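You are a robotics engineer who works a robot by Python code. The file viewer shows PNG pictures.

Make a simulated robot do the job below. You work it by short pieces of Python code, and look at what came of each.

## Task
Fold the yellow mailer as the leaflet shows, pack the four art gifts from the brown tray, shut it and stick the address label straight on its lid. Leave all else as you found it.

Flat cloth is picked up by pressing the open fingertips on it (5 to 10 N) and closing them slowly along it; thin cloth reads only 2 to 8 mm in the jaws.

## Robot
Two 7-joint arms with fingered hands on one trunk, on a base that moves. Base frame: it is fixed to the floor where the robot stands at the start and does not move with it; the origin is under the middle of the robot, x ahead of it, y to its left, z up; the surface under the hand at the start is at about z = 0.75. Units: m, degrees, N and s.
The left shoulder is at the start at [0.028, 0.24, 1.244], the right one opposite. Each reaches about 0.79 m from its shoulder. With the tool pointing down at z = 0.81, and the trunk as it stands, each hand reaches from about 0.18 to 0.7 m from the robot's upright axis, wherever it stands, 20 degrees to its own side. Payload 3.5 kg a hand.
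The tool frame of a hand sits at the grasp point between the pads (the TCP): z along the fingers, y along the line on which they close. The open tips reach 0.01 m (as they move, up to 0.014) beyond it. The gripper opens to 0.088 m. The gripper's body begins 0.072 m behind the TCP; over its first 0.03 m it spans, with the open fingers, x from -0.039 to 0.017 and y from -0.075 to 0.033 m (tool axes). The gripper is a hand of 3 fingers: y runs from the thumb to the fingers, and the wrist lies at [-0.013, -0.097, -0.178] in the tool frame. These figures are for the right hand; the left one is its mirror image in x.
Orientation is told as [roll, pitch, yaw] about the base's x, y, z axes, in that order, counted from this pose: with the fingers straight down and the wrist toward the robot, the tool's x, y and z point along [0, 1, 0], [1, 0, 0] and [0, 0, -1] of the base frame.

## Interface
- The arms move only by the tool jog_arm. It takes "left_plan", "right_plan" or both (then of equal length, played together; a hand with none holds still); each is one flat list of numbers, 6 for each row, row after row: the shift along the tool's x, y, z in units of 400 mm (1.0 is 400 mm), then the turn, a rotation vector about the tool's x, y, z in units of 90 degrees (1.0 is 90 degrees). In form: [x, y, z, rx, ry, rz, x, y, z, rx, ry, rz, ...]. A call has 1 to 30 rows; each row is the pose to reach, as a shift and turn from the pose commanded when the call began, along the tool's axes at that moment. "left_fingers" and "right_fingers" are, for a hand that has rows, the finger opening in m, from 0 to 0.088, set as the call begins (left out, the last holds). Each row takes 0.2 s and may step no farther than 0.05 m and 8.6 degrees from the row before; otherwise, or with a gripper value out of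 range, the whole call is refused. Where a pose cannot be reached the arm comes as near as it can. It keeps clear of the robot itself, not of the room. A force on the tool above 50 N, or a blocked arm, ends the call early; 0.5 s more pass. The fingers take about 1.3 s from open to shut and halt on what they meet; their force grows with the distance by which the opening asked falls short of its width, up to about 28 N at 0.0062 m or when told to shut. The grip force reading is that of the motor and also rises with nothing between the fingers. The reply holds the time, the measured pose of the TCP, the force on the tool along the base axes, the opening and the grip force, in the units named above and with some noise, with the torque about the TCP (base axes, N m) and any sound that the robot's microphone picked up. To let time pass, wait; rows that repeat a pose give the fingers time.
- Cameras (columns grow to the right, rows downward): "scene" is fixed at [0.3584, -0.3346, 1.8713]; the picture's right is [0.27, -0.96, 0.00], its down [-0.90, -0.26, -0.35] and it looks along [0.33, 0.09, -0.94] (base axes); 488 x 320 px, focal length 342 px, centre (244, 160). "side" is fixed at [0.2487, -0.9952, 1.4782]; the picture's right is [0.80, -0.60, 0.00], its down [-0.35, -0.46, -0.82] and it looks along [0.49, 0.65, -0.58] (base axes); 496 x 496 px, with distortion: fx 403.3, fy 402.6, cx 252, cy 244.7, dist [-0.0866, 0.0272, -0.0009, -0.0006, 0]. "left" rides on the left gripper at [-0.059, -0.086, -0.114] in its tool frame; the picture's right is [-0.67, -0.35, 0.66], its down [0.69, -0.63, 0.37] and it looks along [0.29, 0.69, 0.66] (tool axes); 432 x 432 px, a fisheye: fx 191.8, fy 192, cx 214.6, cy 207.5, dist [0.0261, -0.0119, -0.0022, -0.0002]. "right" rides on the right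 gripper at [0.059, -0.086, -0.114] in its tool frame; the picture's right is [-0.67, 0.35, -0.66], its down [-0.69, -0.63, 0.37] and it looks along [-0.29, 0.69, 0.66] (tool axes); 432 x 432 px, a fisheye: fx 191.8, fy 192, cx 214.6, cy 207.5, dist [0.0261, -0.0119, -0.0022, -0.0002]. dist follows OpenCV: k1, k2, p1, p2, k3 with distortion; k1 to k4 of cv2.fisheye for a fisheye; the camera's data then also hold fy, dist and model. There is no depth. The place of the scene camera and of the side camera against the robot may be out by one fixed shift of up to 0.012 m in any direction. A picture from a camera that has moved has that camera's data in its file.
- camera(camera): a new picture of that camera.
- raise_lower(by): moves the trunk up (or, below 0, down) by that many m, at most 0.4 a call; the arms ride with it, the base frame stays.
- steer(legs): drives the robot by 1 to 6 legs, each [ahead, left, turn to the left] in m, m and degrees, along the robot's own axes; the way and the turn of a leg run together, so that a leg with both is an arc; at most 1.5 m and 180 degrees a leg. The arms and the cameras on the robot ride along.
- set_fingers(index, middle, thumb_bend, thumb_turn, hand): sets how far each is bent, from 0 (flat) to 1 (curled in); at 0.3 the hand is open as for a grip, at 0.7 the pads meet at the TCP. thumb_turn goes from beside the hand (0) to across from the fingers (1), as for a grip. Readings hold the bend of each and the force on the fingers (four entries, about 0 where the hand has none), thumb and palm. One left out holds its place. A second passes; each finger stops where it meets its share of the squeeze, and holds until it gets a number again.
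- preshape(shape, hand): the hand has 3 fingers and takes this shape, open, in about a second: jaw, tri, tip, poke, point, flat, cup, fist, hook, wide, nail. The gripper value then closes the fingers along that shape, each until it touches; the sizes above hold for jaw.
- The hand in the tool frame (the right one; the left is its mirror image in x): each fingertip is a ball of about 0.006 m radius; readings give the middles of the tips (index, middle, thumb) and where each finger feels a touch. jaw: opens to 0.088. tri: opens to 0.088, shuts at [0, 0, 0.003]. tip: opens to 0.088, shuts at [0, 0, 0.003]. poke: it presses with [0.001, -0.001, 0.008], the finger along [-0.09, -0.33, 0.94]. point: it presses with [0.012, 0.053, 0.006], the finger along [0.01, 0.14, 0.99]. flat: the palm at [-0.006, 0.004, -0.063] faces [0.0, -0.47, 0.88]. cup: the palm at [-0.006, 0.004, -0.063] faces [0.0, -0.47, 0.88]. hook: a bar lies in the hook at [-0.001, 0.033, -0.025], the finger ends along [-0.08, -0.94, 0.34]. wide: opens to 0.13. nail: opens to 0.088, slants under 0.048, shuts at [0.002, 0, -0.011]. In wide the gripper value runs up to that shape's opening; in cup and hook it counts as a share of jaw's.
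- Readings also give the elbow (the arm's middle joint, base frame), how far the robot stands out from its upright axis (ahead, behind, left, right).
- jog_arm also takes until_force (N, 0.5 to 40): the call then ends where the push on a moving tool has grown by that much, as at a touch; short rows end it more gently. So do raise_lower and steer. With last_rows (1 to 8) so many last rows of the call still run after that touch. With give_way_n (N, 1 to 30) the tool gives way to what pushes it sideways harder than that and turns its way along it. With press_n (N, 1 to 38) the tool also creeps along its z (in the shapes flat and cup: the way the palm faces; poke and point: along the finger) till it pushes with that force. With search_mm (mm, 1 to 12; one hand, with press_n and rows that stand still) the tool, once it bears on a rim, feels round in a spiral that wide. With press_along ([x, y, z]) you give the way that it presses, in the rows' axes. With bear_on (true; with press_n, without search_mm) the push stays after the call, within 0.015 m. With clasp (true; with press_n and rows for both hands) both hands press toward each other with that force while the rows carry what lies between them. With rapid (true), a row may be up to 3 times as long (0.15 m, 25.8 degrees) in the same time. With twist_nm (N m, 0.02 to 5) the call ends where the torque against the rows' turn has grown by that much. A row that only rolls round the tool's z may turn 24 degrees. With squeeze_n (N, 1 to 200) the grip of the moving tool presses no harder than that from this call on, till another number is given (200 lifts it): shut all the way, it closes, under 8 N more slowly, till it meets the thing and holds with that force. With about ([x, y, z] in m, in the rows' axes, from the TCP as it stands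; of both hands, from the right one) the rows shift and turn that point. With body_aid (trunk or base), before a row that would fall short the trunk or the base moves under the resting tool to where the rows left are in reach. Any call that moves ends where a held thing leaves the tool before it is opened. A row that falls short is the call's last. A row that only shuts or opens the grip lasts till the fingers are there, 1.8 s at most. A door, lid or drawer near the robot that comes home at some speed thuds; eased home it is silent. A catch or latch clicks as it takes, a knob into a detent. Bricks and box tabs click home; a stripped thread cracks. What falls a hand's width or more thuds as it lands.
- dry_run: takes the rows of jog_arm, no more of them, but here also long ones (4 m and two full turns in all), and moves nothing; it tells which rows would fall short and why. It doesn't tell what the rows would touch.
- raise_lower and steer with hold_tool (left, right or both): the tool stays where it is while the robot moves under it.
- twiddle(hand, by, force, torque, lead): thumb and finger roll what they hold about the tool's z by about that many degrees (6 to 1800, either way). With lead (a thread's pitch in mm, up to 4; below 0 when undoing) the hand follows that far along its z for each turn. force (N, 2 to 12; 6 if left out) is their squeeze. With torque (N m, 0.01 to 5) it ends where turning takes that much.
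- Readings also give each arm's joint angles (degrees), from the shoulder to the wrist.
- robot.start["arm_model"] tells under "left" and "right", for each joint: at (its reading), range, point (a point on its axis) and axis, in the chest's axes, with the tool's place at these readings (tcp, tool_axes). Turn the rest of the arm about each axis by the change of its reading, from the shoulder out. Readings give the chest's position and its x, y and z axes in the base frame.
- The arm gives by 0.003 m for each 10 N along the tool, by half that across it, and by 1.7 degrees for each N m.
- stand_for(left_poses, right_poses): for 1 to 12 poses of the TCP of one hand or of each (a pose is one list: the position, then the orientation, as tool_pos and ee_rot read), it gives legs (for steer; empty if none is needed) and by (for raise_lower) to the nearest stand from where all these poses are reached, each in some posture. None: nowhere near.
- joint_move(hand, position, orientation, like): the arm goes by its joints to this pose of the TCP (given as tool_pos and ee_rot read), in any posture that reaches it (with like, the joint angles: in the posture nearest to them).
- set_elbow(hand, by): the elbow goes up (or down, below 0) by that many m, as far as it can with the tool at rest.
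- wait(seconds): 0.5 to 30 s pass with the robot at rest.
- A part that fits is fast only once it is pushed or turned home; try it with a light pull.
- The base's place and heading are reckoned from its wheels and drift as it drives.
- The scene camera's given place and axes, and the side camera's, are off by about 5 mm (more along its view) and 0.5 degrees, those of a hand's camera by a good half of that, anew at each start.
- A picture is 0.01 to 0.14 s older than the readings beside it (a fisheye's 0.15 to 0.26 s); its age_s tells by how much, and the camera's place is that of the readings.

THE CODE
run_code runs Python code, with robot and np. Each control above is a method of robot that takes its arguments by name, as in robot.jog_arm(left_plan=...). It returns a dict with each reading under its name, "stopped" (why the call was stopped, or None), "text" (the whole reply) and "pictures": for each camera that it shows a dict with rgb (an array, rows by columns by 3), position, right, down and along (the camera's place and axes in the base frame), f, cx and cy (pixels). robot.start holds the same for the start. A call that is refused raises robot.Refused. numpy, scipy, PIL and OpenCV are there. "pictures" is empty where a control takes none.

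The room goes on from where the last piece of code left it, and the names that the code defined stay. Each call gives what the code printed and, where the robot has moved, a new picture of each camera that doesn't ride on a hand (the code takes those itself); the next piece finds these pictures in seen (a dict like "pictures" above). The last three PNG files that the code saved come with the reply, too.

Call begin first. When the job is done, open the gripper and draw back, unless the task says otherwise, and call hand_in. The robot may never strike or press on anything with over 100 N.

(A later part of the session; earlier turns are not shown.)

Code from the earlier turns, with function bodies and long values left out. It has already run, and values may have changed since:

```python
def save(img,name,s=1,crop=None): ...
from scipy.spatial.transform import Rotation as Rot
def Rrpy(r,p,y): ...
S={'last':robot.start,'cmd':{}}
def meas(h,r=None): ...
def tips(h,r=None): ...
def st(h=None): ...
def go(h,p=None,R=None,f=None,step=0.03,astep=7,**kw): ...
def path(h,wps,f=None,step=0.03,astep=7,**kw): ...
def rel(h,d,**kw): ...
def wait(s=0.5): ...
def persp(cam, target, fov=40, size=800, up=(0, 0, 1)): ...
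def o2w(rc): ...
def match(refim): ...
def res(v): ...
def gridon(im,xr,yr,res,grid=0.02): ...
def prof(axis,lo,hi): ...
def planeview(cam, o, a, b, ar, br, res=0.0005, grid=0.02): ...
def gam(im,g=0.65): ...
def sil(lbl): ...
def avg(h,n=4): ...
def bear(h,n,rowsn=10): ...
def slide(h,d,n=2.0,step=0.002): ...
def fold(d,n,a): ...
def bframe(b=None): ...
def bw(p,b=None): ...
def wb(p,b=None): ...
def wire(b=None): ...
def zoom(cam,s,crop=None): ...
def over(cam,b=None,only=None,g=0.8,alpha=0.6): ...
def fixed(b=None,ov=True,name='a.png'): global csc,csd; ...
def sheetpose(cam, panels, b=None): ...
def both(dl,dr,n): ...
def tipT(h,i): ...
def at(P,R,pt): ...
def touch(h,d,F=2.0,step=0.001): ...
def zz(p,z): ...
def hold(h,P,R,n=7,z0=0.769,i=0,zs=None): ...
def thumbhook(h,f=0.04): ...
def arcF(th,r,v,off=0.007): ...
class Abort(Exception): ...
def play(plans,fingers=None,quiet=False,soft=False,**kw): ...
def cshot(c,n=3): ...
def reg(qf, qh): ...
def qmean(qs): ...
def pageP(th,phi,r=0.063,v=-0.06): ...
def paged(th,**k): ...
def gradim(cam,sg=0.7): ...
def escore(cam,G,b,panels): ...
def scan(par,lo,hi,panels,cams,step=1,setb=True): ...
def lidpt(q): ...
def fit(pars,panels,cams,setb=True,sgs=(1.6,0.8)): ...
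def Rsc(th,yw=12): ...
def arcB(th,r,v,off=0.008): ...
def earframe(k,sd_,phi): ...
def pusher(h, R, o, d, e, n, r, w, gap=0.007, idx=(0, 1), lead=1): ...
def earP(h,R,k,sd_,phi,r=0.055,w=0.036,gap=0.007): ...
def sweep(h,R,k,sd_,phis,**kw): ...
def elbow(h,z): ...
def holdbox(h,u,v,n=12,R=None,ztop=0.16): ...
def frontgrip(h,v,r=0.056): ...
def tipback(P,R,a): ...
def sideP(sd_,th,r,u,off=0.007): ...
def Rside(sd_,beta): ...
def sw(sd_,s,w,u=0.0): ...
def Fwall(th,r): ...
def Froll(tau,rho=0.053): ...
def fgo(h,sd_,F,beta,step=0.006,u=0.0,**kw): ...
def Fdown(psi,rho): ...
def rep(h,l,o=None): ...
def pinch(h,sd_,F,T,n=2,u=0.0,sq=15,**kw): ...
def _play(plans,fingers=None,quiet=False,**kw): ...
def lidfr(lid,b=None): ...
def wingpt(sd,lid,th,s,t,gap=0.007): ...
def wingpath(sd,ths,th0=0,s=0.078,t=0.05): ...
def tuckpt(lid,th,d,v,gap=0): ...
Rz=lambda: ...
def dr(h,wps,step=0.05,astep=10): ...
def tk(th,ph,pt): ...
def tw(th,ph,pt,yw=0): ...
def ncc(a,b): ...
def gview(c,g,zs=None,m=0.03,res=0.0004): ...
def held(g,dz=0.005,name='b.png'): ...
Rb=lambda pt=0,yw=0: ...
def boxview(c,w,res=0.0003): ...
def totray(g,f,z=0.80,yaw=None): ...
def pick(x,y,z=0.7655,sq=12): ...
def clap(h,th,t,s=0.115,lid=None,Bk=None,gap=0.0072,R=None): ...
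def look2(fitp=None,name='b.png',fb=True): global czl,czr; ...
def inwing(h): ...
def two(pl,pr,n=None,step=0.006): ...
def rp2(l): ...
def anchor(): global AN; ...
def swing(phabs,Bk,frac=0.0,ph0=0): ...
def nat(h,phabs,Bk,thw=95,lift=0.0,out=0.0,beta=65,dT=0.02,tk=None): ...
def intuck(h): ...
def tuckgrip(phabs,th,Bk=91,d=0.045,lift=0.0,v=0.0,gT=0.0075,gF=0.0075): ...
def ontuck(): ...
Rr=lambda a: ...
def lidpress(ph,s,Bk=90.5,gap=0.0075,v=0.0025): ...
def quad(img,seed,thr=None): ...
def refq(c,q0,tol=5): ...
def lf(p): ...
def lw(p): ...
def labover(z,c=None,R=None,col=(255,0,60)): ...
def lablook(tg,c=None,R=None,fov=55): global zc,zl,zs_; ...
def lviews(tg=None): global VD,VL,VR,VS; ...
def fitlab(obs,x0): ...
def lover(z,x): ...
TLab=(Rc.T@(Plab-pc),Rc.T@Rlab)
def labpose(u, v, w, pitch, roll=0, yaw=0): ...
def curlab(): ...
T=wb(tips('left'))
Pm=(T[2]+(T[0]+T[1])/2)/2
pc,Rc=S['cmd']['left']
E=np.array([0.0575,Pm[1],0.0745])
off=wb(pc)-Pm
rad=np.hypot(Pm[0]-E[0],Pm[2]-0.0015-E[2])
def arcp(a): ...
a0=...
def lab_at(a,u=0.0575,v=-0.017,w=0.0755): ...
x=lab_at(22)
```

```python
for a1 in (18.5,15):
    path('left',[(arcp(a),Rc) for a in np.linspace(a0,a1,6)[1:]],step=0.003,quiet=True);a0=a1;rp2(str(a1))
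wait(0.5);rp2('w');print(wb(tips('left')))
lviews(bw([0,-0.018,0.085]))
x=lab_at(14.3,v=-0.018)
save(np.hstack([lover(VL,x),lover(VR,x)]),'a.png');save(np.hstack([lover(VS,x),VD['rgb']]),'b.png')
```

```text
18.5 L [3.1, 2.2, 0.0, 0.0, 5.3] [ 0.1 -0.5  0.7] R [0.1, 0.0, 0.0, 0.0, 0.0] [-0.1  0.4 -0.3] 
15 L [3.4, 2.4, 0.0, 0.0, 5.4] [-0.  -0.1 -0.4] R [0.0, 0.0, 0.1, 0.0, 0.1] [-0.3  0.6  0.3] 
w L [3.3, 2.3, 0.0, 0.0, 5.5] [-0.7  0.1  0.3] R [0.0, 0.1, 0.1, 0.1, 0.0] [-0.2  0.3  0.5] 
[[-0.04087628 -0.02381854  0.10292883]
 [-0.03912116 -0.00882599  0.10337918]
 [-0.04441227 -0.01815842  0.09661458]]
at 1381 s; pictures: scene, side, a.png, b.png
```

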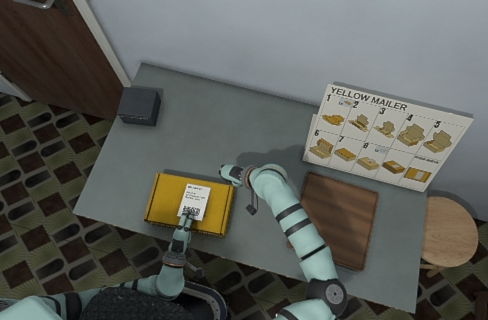

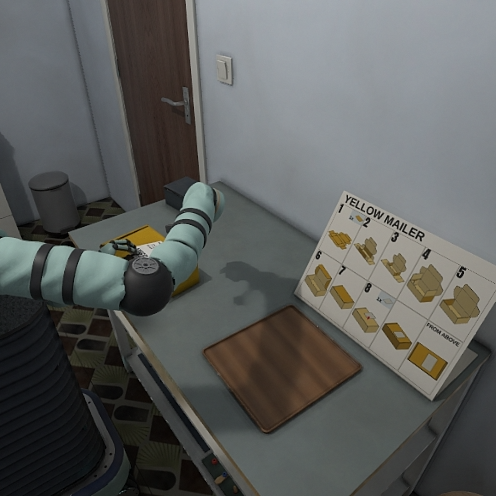

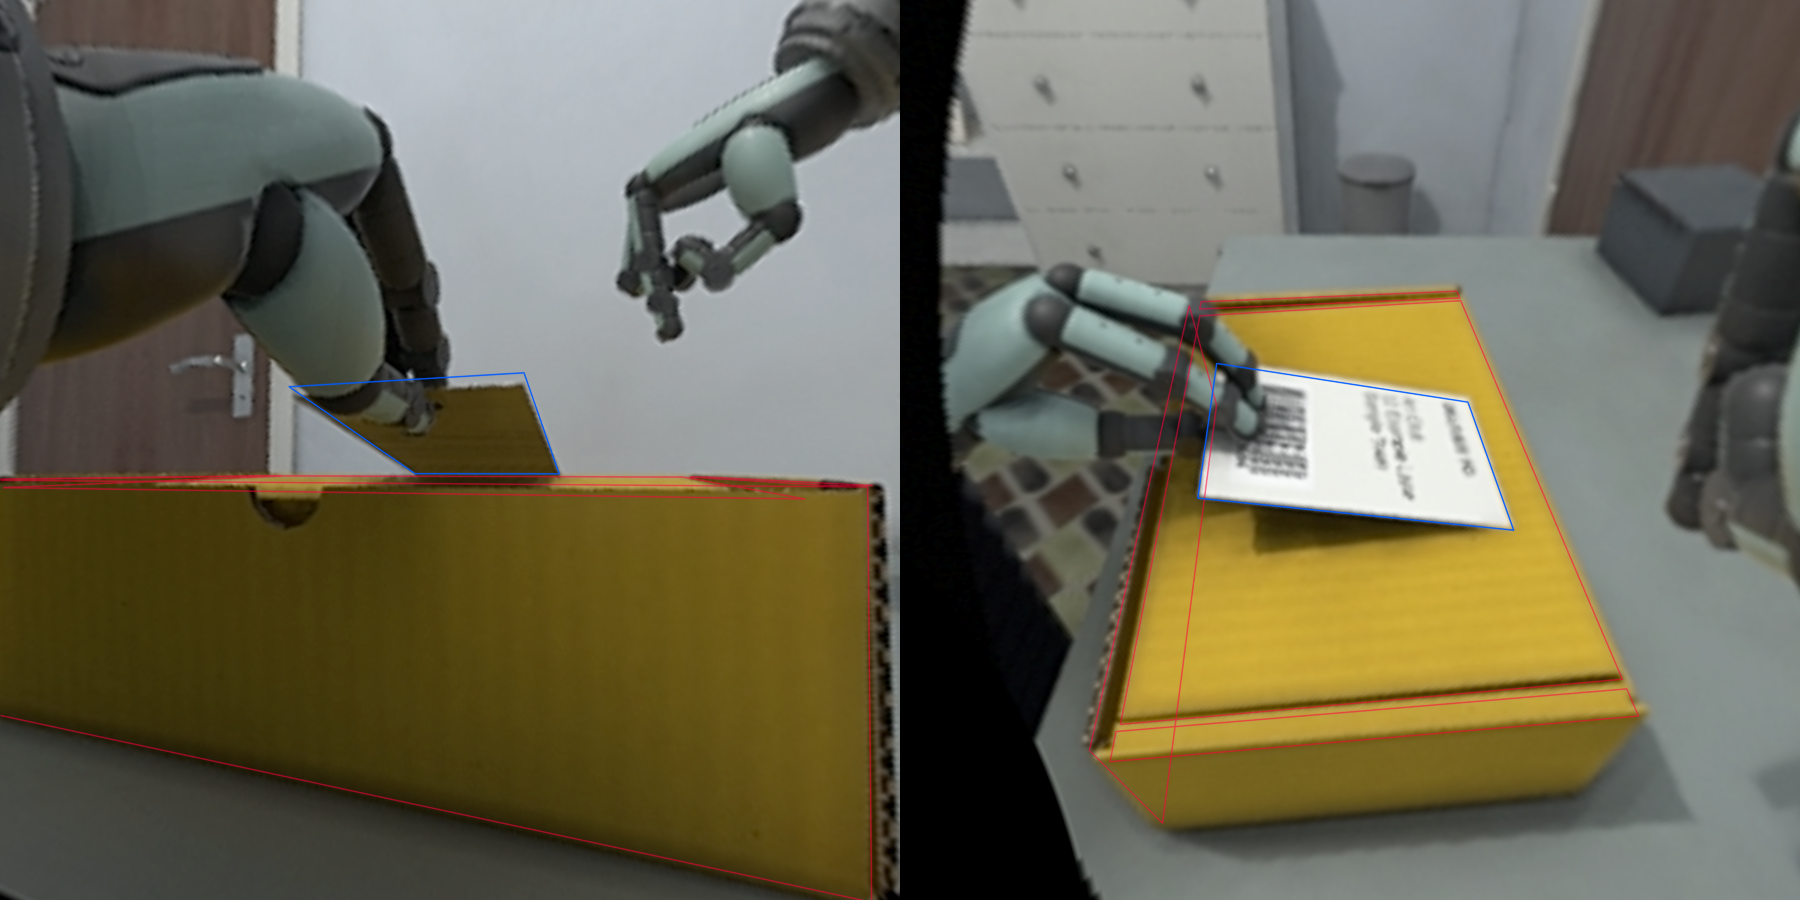

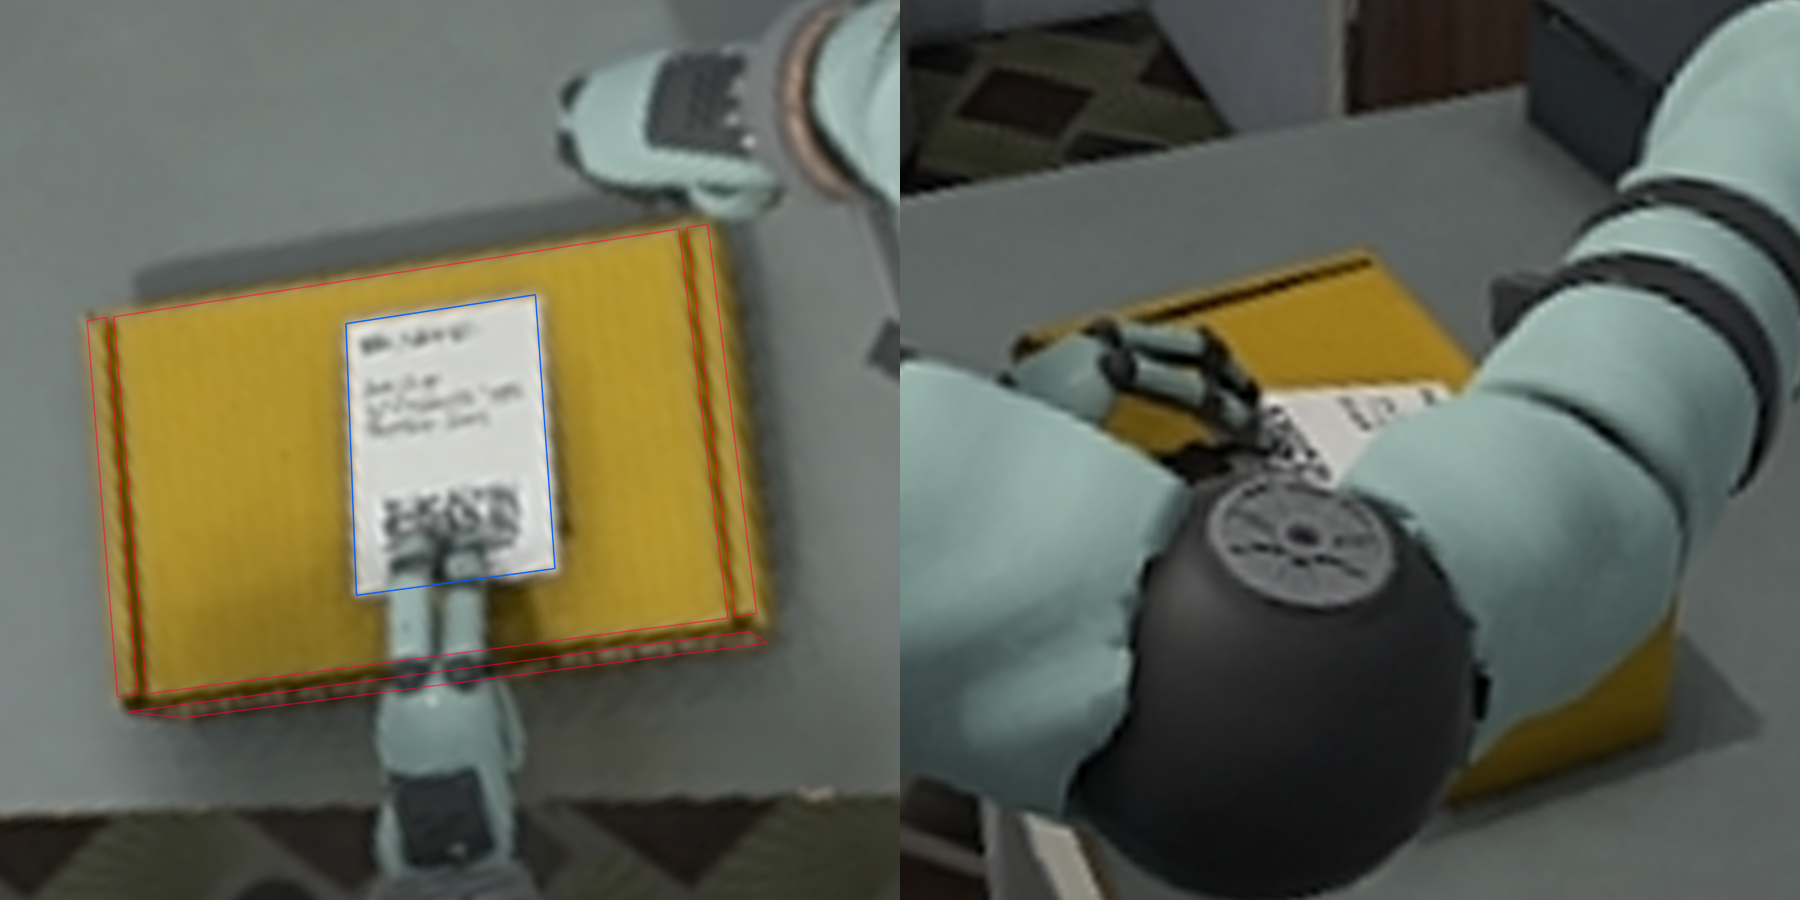

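```python
for a1 in (13,11.5):
    path('left',[(arcp(a),Rc) for a in np.linspace(a0,a1,4)[1:]],step=0.003,quiet=True);a0=a1;rp2(str(a1))
print(wb(tips('left')))
RP=Rrpy(0,-10,75);tp=tipT('right',0);print(tp)
def rtip(u,v,w,R=None):
    R=RP if R is None else R
    return (bw([u,v,w])-R@tp,R)
path('right',[rtip(0.046,-0.018,0.125),rtip(0.046,-0.018,0.095)],step=0.012,quiet=True);rp2('hover')
wait(0.5);print(wb(tips('right')))
lviews(bw([0,-0.018,0.085]))
x=lab_at(11,v=-0.018)
save(np.hstack([lover(VL,x),lover(VR,x)]),'a.png')
```

```text
13 L [3.3, 2.3, 0.0, 0.0, 5.5] [0.1 1.3 0.6] R [0.0, 0.0, 0.0, 0.1, 0.0] [-0.1 -0.7 -0.1] 
11.5 L [3.4, 2.3, 0.1, 0.0, 5.5] [ 0.1 -0.9  0.4] R [0.0, 0.0, 0.0, 0.0, 0.0] [ 0.4 -1.6  1.1] 
[[-0.04008074 -0.02390286  0.09942883]
 [-0.03832561 -0.0089103   0.09987918]
 [-0.04361673 -0.01824273  0.09311458]]
[0.0018 0.0001 0.0024]
hover L [3.3, 2.2, 0.1, 0.0, 5.6] [-0.4 -0.5 -0.2] R [0.0, 0.0, 0.0, 0.1, 0.1] [-0.2 -0.2 -0.1] 
[[ 0.04564896 -0.01694321  0.09636314]
 [ 0.05190657 -0.0294524   0.13668215]
 [ 0.03867553 -0.02423373  0.13241657]]
at 1386 s; pictures: scene, side, a.png
```

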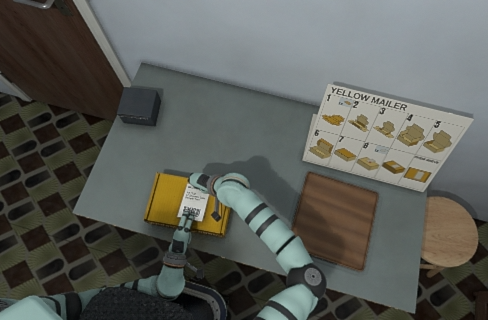

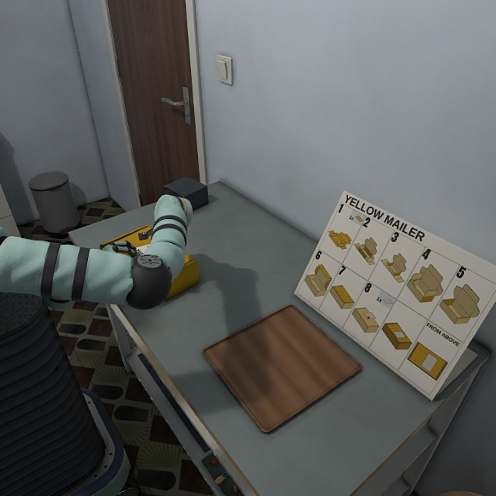

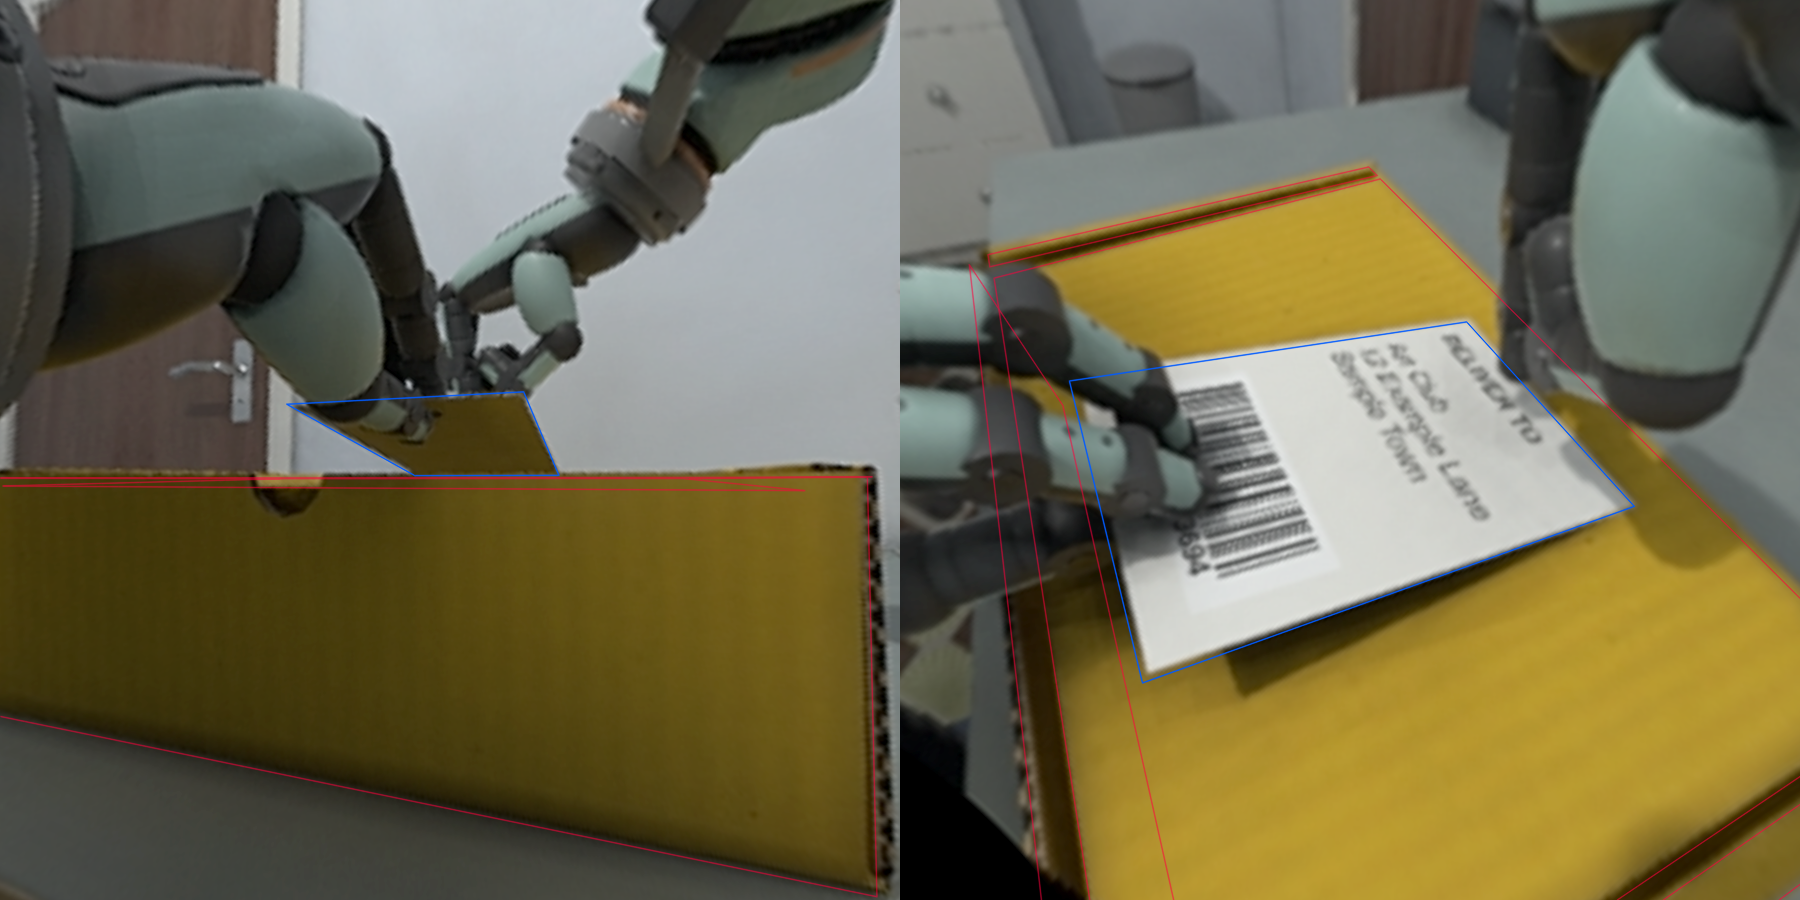

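```python
go('right',*rtip(0.047,-0.019,0.087),step=0.003,quiet=True);rp2('87')
for k in range(14):
    rel('right',[0,0,-0.0009],step=0.001,quiet=True);rp2('w %.4f'%wb(tips('right'))[0,2])
    if S['last']['right_finger forces'][0]>1.2: break
wait(0.5);rp2('w');print(wb(tips('right'))[0],S['last']['text'][-900:])
lviews(bw([0,-0.018,0.085]))
save(np.hstack([lover(VL,x),lover(VR,x)]),'a.png')
```

```text
87 L [3.4, 2.4, 0.0, 0.0, 5.6] [ 1.1 -0.6  1.6] R [0.0, 0.0, 0.1, 0.0, 0.0] [-0.3 -1.3  0.7] 
w 0.0857 L [3.4, 2.3, 0.0, 0.1, 5.4] [ 0.6 -0.5  0. ] R [0.1, 0.0, 0.0, 0.0, 0.0] [ 0.7  0.6 -0.1] 
w 0.0852 L [3.3, 2.4, 0.0, 0.1, 5.5] [-0.1  0.7  0.9] R [1.2, 0.0, 0.0, 0.0, 0.0] [ 0.3 -0.1  1.8] 
w 0.0828 L [3.4, 2.4, 0.0, 0.1, 5.5] [ 0.3 -0.9  0.7] R [1.4, 0.0, 0.1, 0.0, 0.0] [ 0.6 -0.2  1. ] 
w L [3.2, 2.3, 0.0, 0.1, 5.5] [ 0.3 -0.   0.1] R [1.7, 0.0, 0.0, 0.0, 0.1] [0.5 1.2 2.4] 
[ 0.04596701 -0.01896848  0.08276155] 75.3, -77.5, 111.5]
left_elbow: [0.1733, 0.1147, 0.8363]
right_tool_pos: [0.6093, -0.1225, 0.8374]
right_ee_rot: [0.3, -10.0, 75.1]
right_force: [0.4, 1.2, 2.4]
right_mean force: [-0.28, 0.7, 1.71]
right_torque: [0.03, 0.0, -0.02]
right_gripper_width: 0.0
right_gripper_force: 0.0
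right_shape: poke
right_bend: [0.71, 0.93, 1.0, 1.0]
right_finger forces: [1.7, 0.0, 0.0, 0.0, 0.1, 0.1]
right_fingertips: [[0.0025, 0.0, 0.0032], [-0.0083, -0.0022, -0.039], [0.0059, -0.0028, -0.0347]]
right_touch: [[0.0036, 0.0032, 0.0089], -, -]
right_joint angles: [65.9, 42.5, -64.5, 89.1, 102.0, -47.1, -15.3]
right_elbow: [0.4122, -0.4704, 1.0382]
trunk travel left (down, up): [-0.218, 0.236]
robot x, y, heading: [0.0897, -0.1038, -0.0]
stands out: [0.556, 0.261, 0.304, 0.437]
chest position: [0.1068, -0.1033, 1.1401]
chest axes: [[0.9886, -0.0005, -0.1507], [0.0006, 1.0, 0.0006], [0.1507, -0.0007, 0.9886]]
at 1389 s; pictures: scene, side, a.png
```

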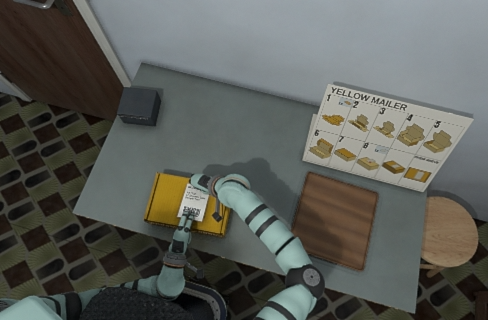

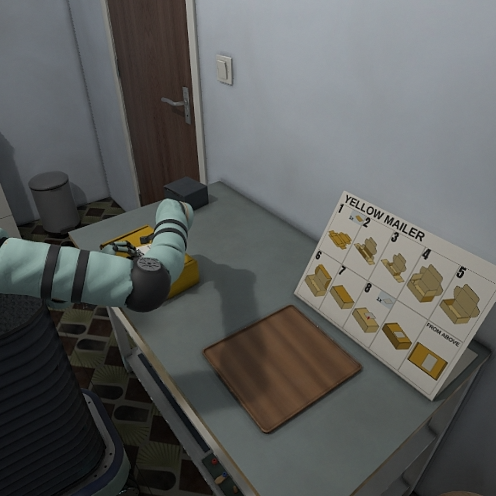

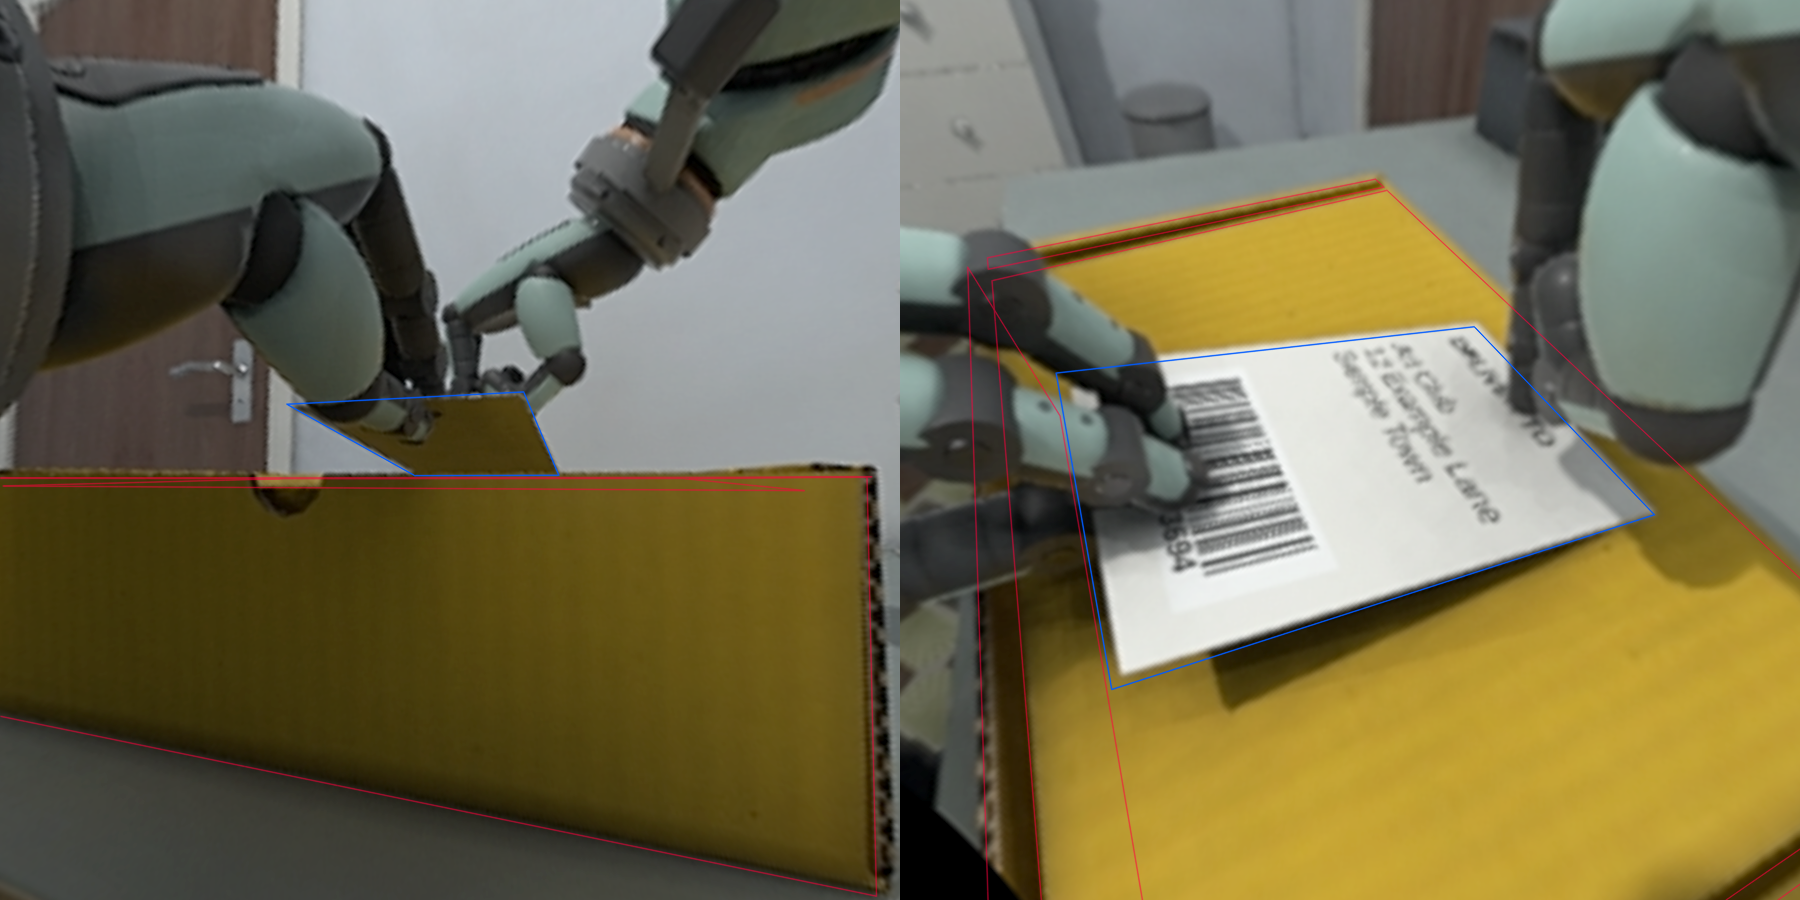

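```python
p,R=S['cmd']['left']
play({'left':[(p+np.array([0,0,0.0005*min(k,3)]),R) for k in range(1,6)]},{'left':0.009},quiet=True);rp2('open')
wait(0.5);rp2('w');print(wb(tips('left')),S['last']['left_gripper_width'])
lviews(bw([0,-0.018,0.085]))
save(np.hstack([lover(VL,x),lover(VR,x)]),'a.png')
```

```text
open L [0.1, 0.1, 0.0, 0.0, 0.2] [-0.5 -0.7 -0.2] R [2.0, 0.0, 0.1, 0.1, 0.1] [-1.2  0.8  1.8] 
w L [0.0, 0.1, 0.0, 0.0, 0.3] [-0.6  0.5 -0.5] R [1.9, 0.1, 0.0, 0.0, 0.1] [0.2 0.8 1.6] 
[[-0.03666044 -0.02158188  0.10600364]
 [-0.03596355 -0.00792968  0.10465395]
 [-0.0463074  -0.01756328  0.08656947]] 0.0096
at 1392 s; pictures: scene, side, a.png
```

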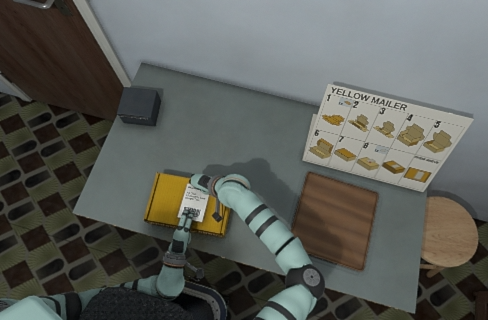

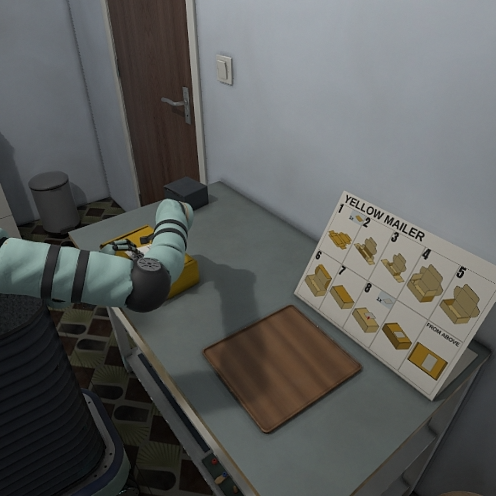

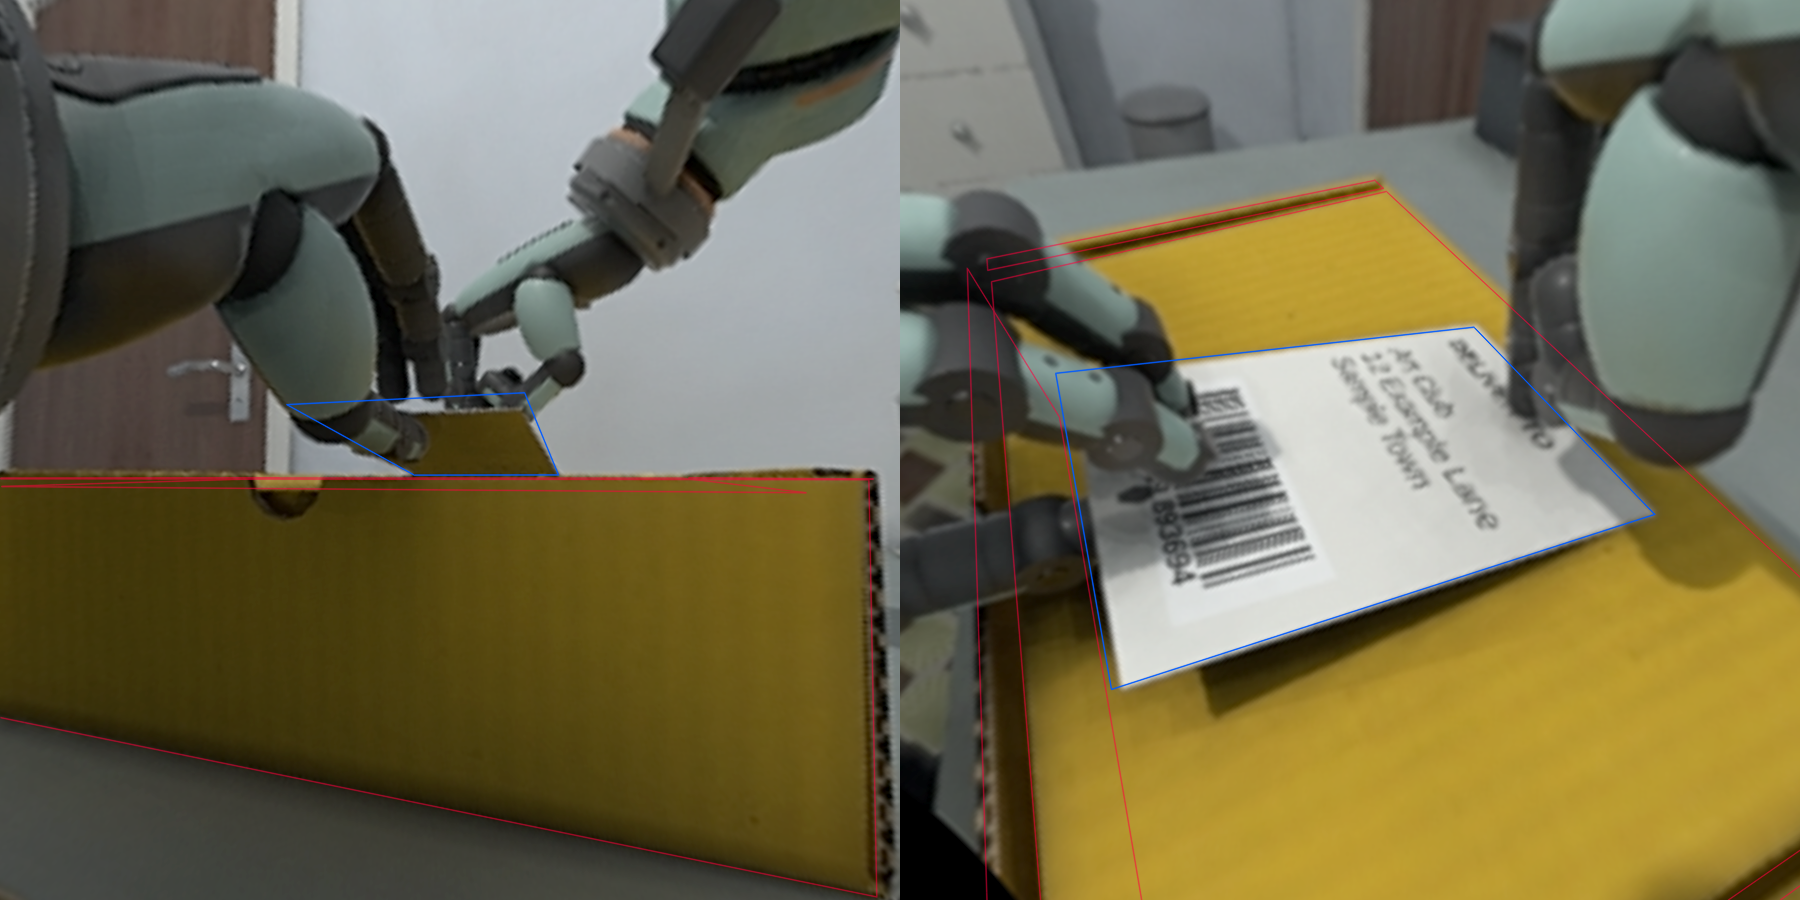

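```python
U=bframe()[1][:,0]
rel('left',-U*0.012+[0,0,0.0005],step=0.0015,quiet=True);rp2('12')
rel('left',-U*0.012+[0,0,0.0005],step=0.0015,quiet=True);rp2('24')
wait(0.5);rp2('w');print(wb(tips('left')))
lviews(bw([0,-0.018,0.08]))
x=np.array([0.0005,-0.018,0.0755,0,-0.8,0])
save(np.hstack([lover(VL,x),lover(VR,x)]),'a.png')
```

```text
12 L [0.0, 0.0, 0.0, 0.0, 0.0] [ 0.  -0.6  0.5] R [0.0, 0.0, 0.1, 0.0, 0.0] [ 0.7  0.3 -0.1] 
24 L [0.0, 0.0, 0.0, 0.0, 0.1] [-0.5  0.3  0.7] R [0.1, 0.0, 0.0, 0.0, 0.0] [-0.5  0.2  0.6] 
w L [0.1, 0.0, 0.0, 0.0, 0.0] [-0.5 -0.4 -0.9] R [0.0, 0.1, 0.0, 0.0, 0.0] [0.  0.1 1.1] 
[[-0.06199064 -0.02221579  0.10752192]
 [-0.06131056 -0.00856124  0.10618745]
 [-0.07157688 -0.01819398  0.08805839]]
at 1397 s; pictures: scene, side, a.png
```

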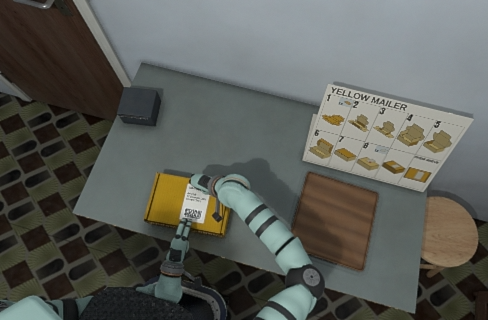

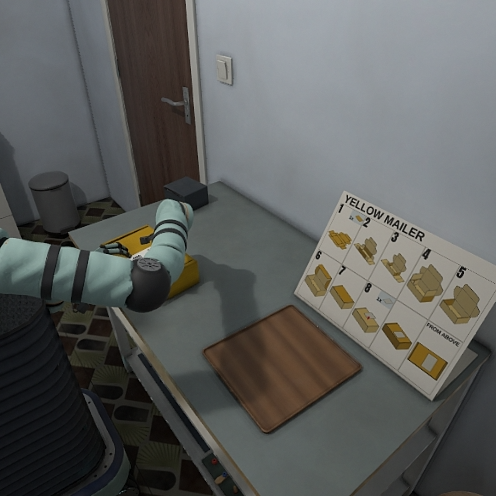

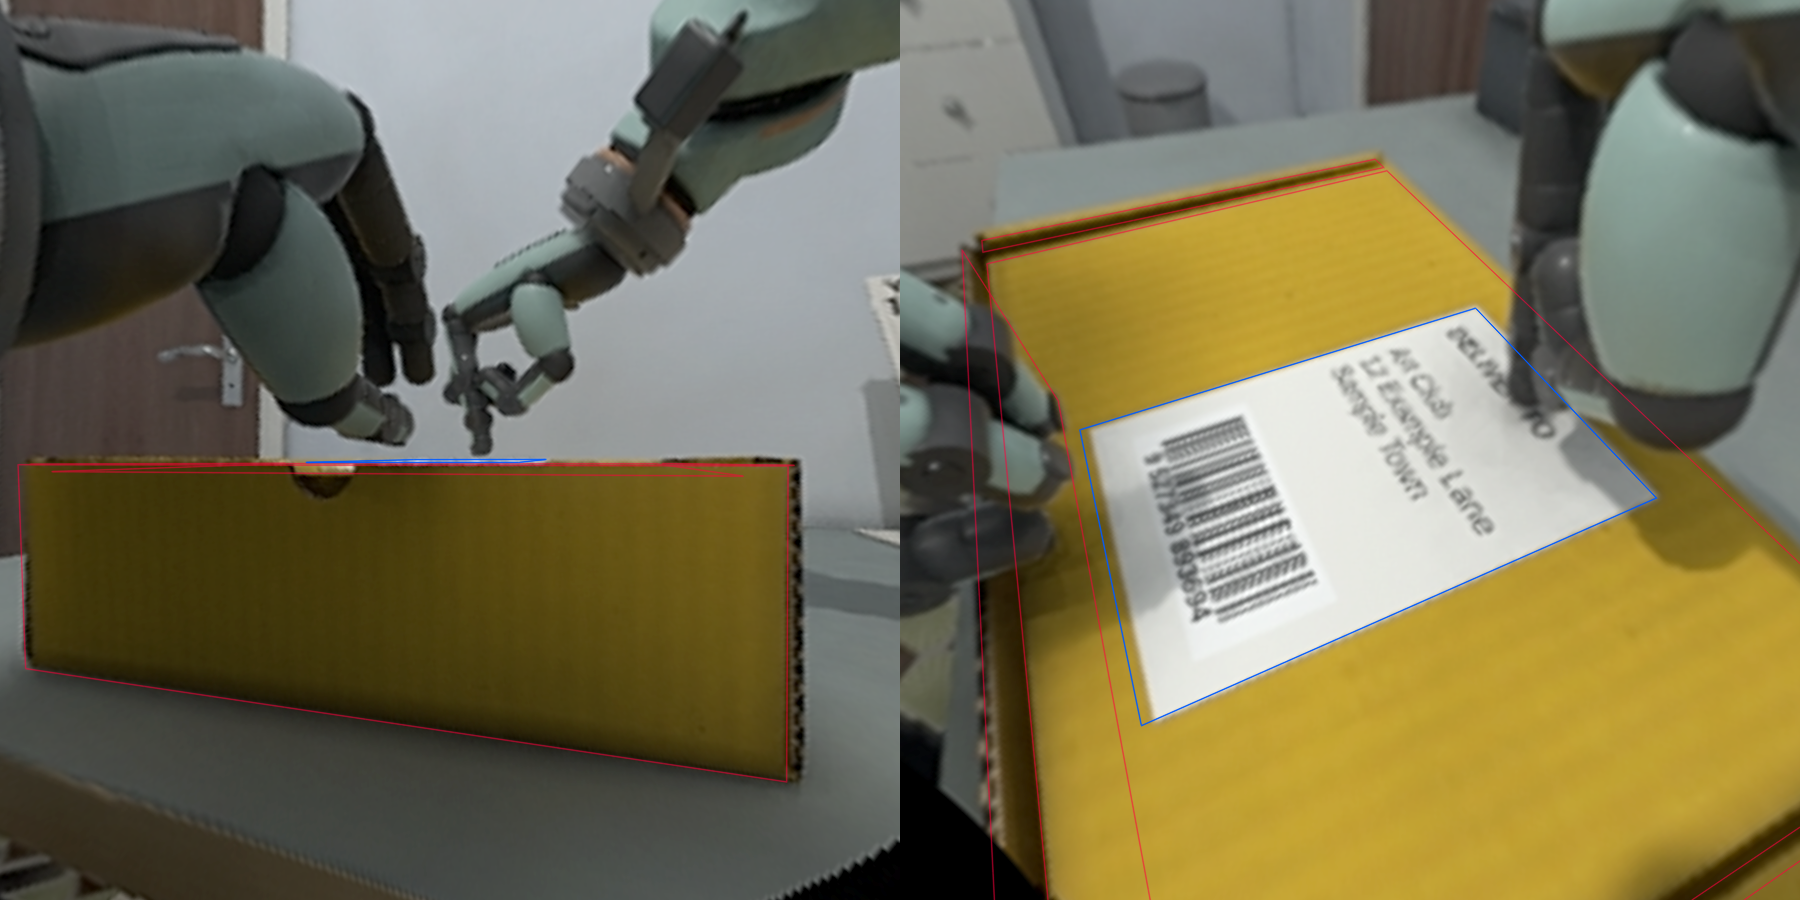

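```python
rel('left',[0,0,0.02],step=0.006,quiet=True)
pl,Rl=S['cmd']['left']
dr('left',[(pl+[0,0.03,0.06],Rl),(np.array([0.55,0.03,0.95]),Rrpy(0,-40,0)),(np.array([0.60,0.12,0.96]),Rrpy(0,-15,-20))])
rel('right',[0,0,0.03],step=0.008,quiet=True)
go('right',bw([0.07,-0.11,0.15]),RP,quiet=True)
wait(0.5);rp2('w')
cs=cshot('scene',8);cr=cshot('right',4)
save(np.hstack([boxview(cs,0.075),boxview(cr,0.075)]),'a.png')
z=persp(cs,np.array([0.87,-0.63,0.87]),30,1400,up=(1,0,1));save(z['rgb'],'b.png')
```

```text
9 every row is in reach
w L [0.0, 0.0, 0.0, 0.0, 0.1] [ 0.3 -0.1  0.7] R [0.0, 0.0, 0.0, 0.1, 0.0] [ 0.3  0.9 -0.8]
at 1401 s; pictures: scene, side, a.png, b.png
```

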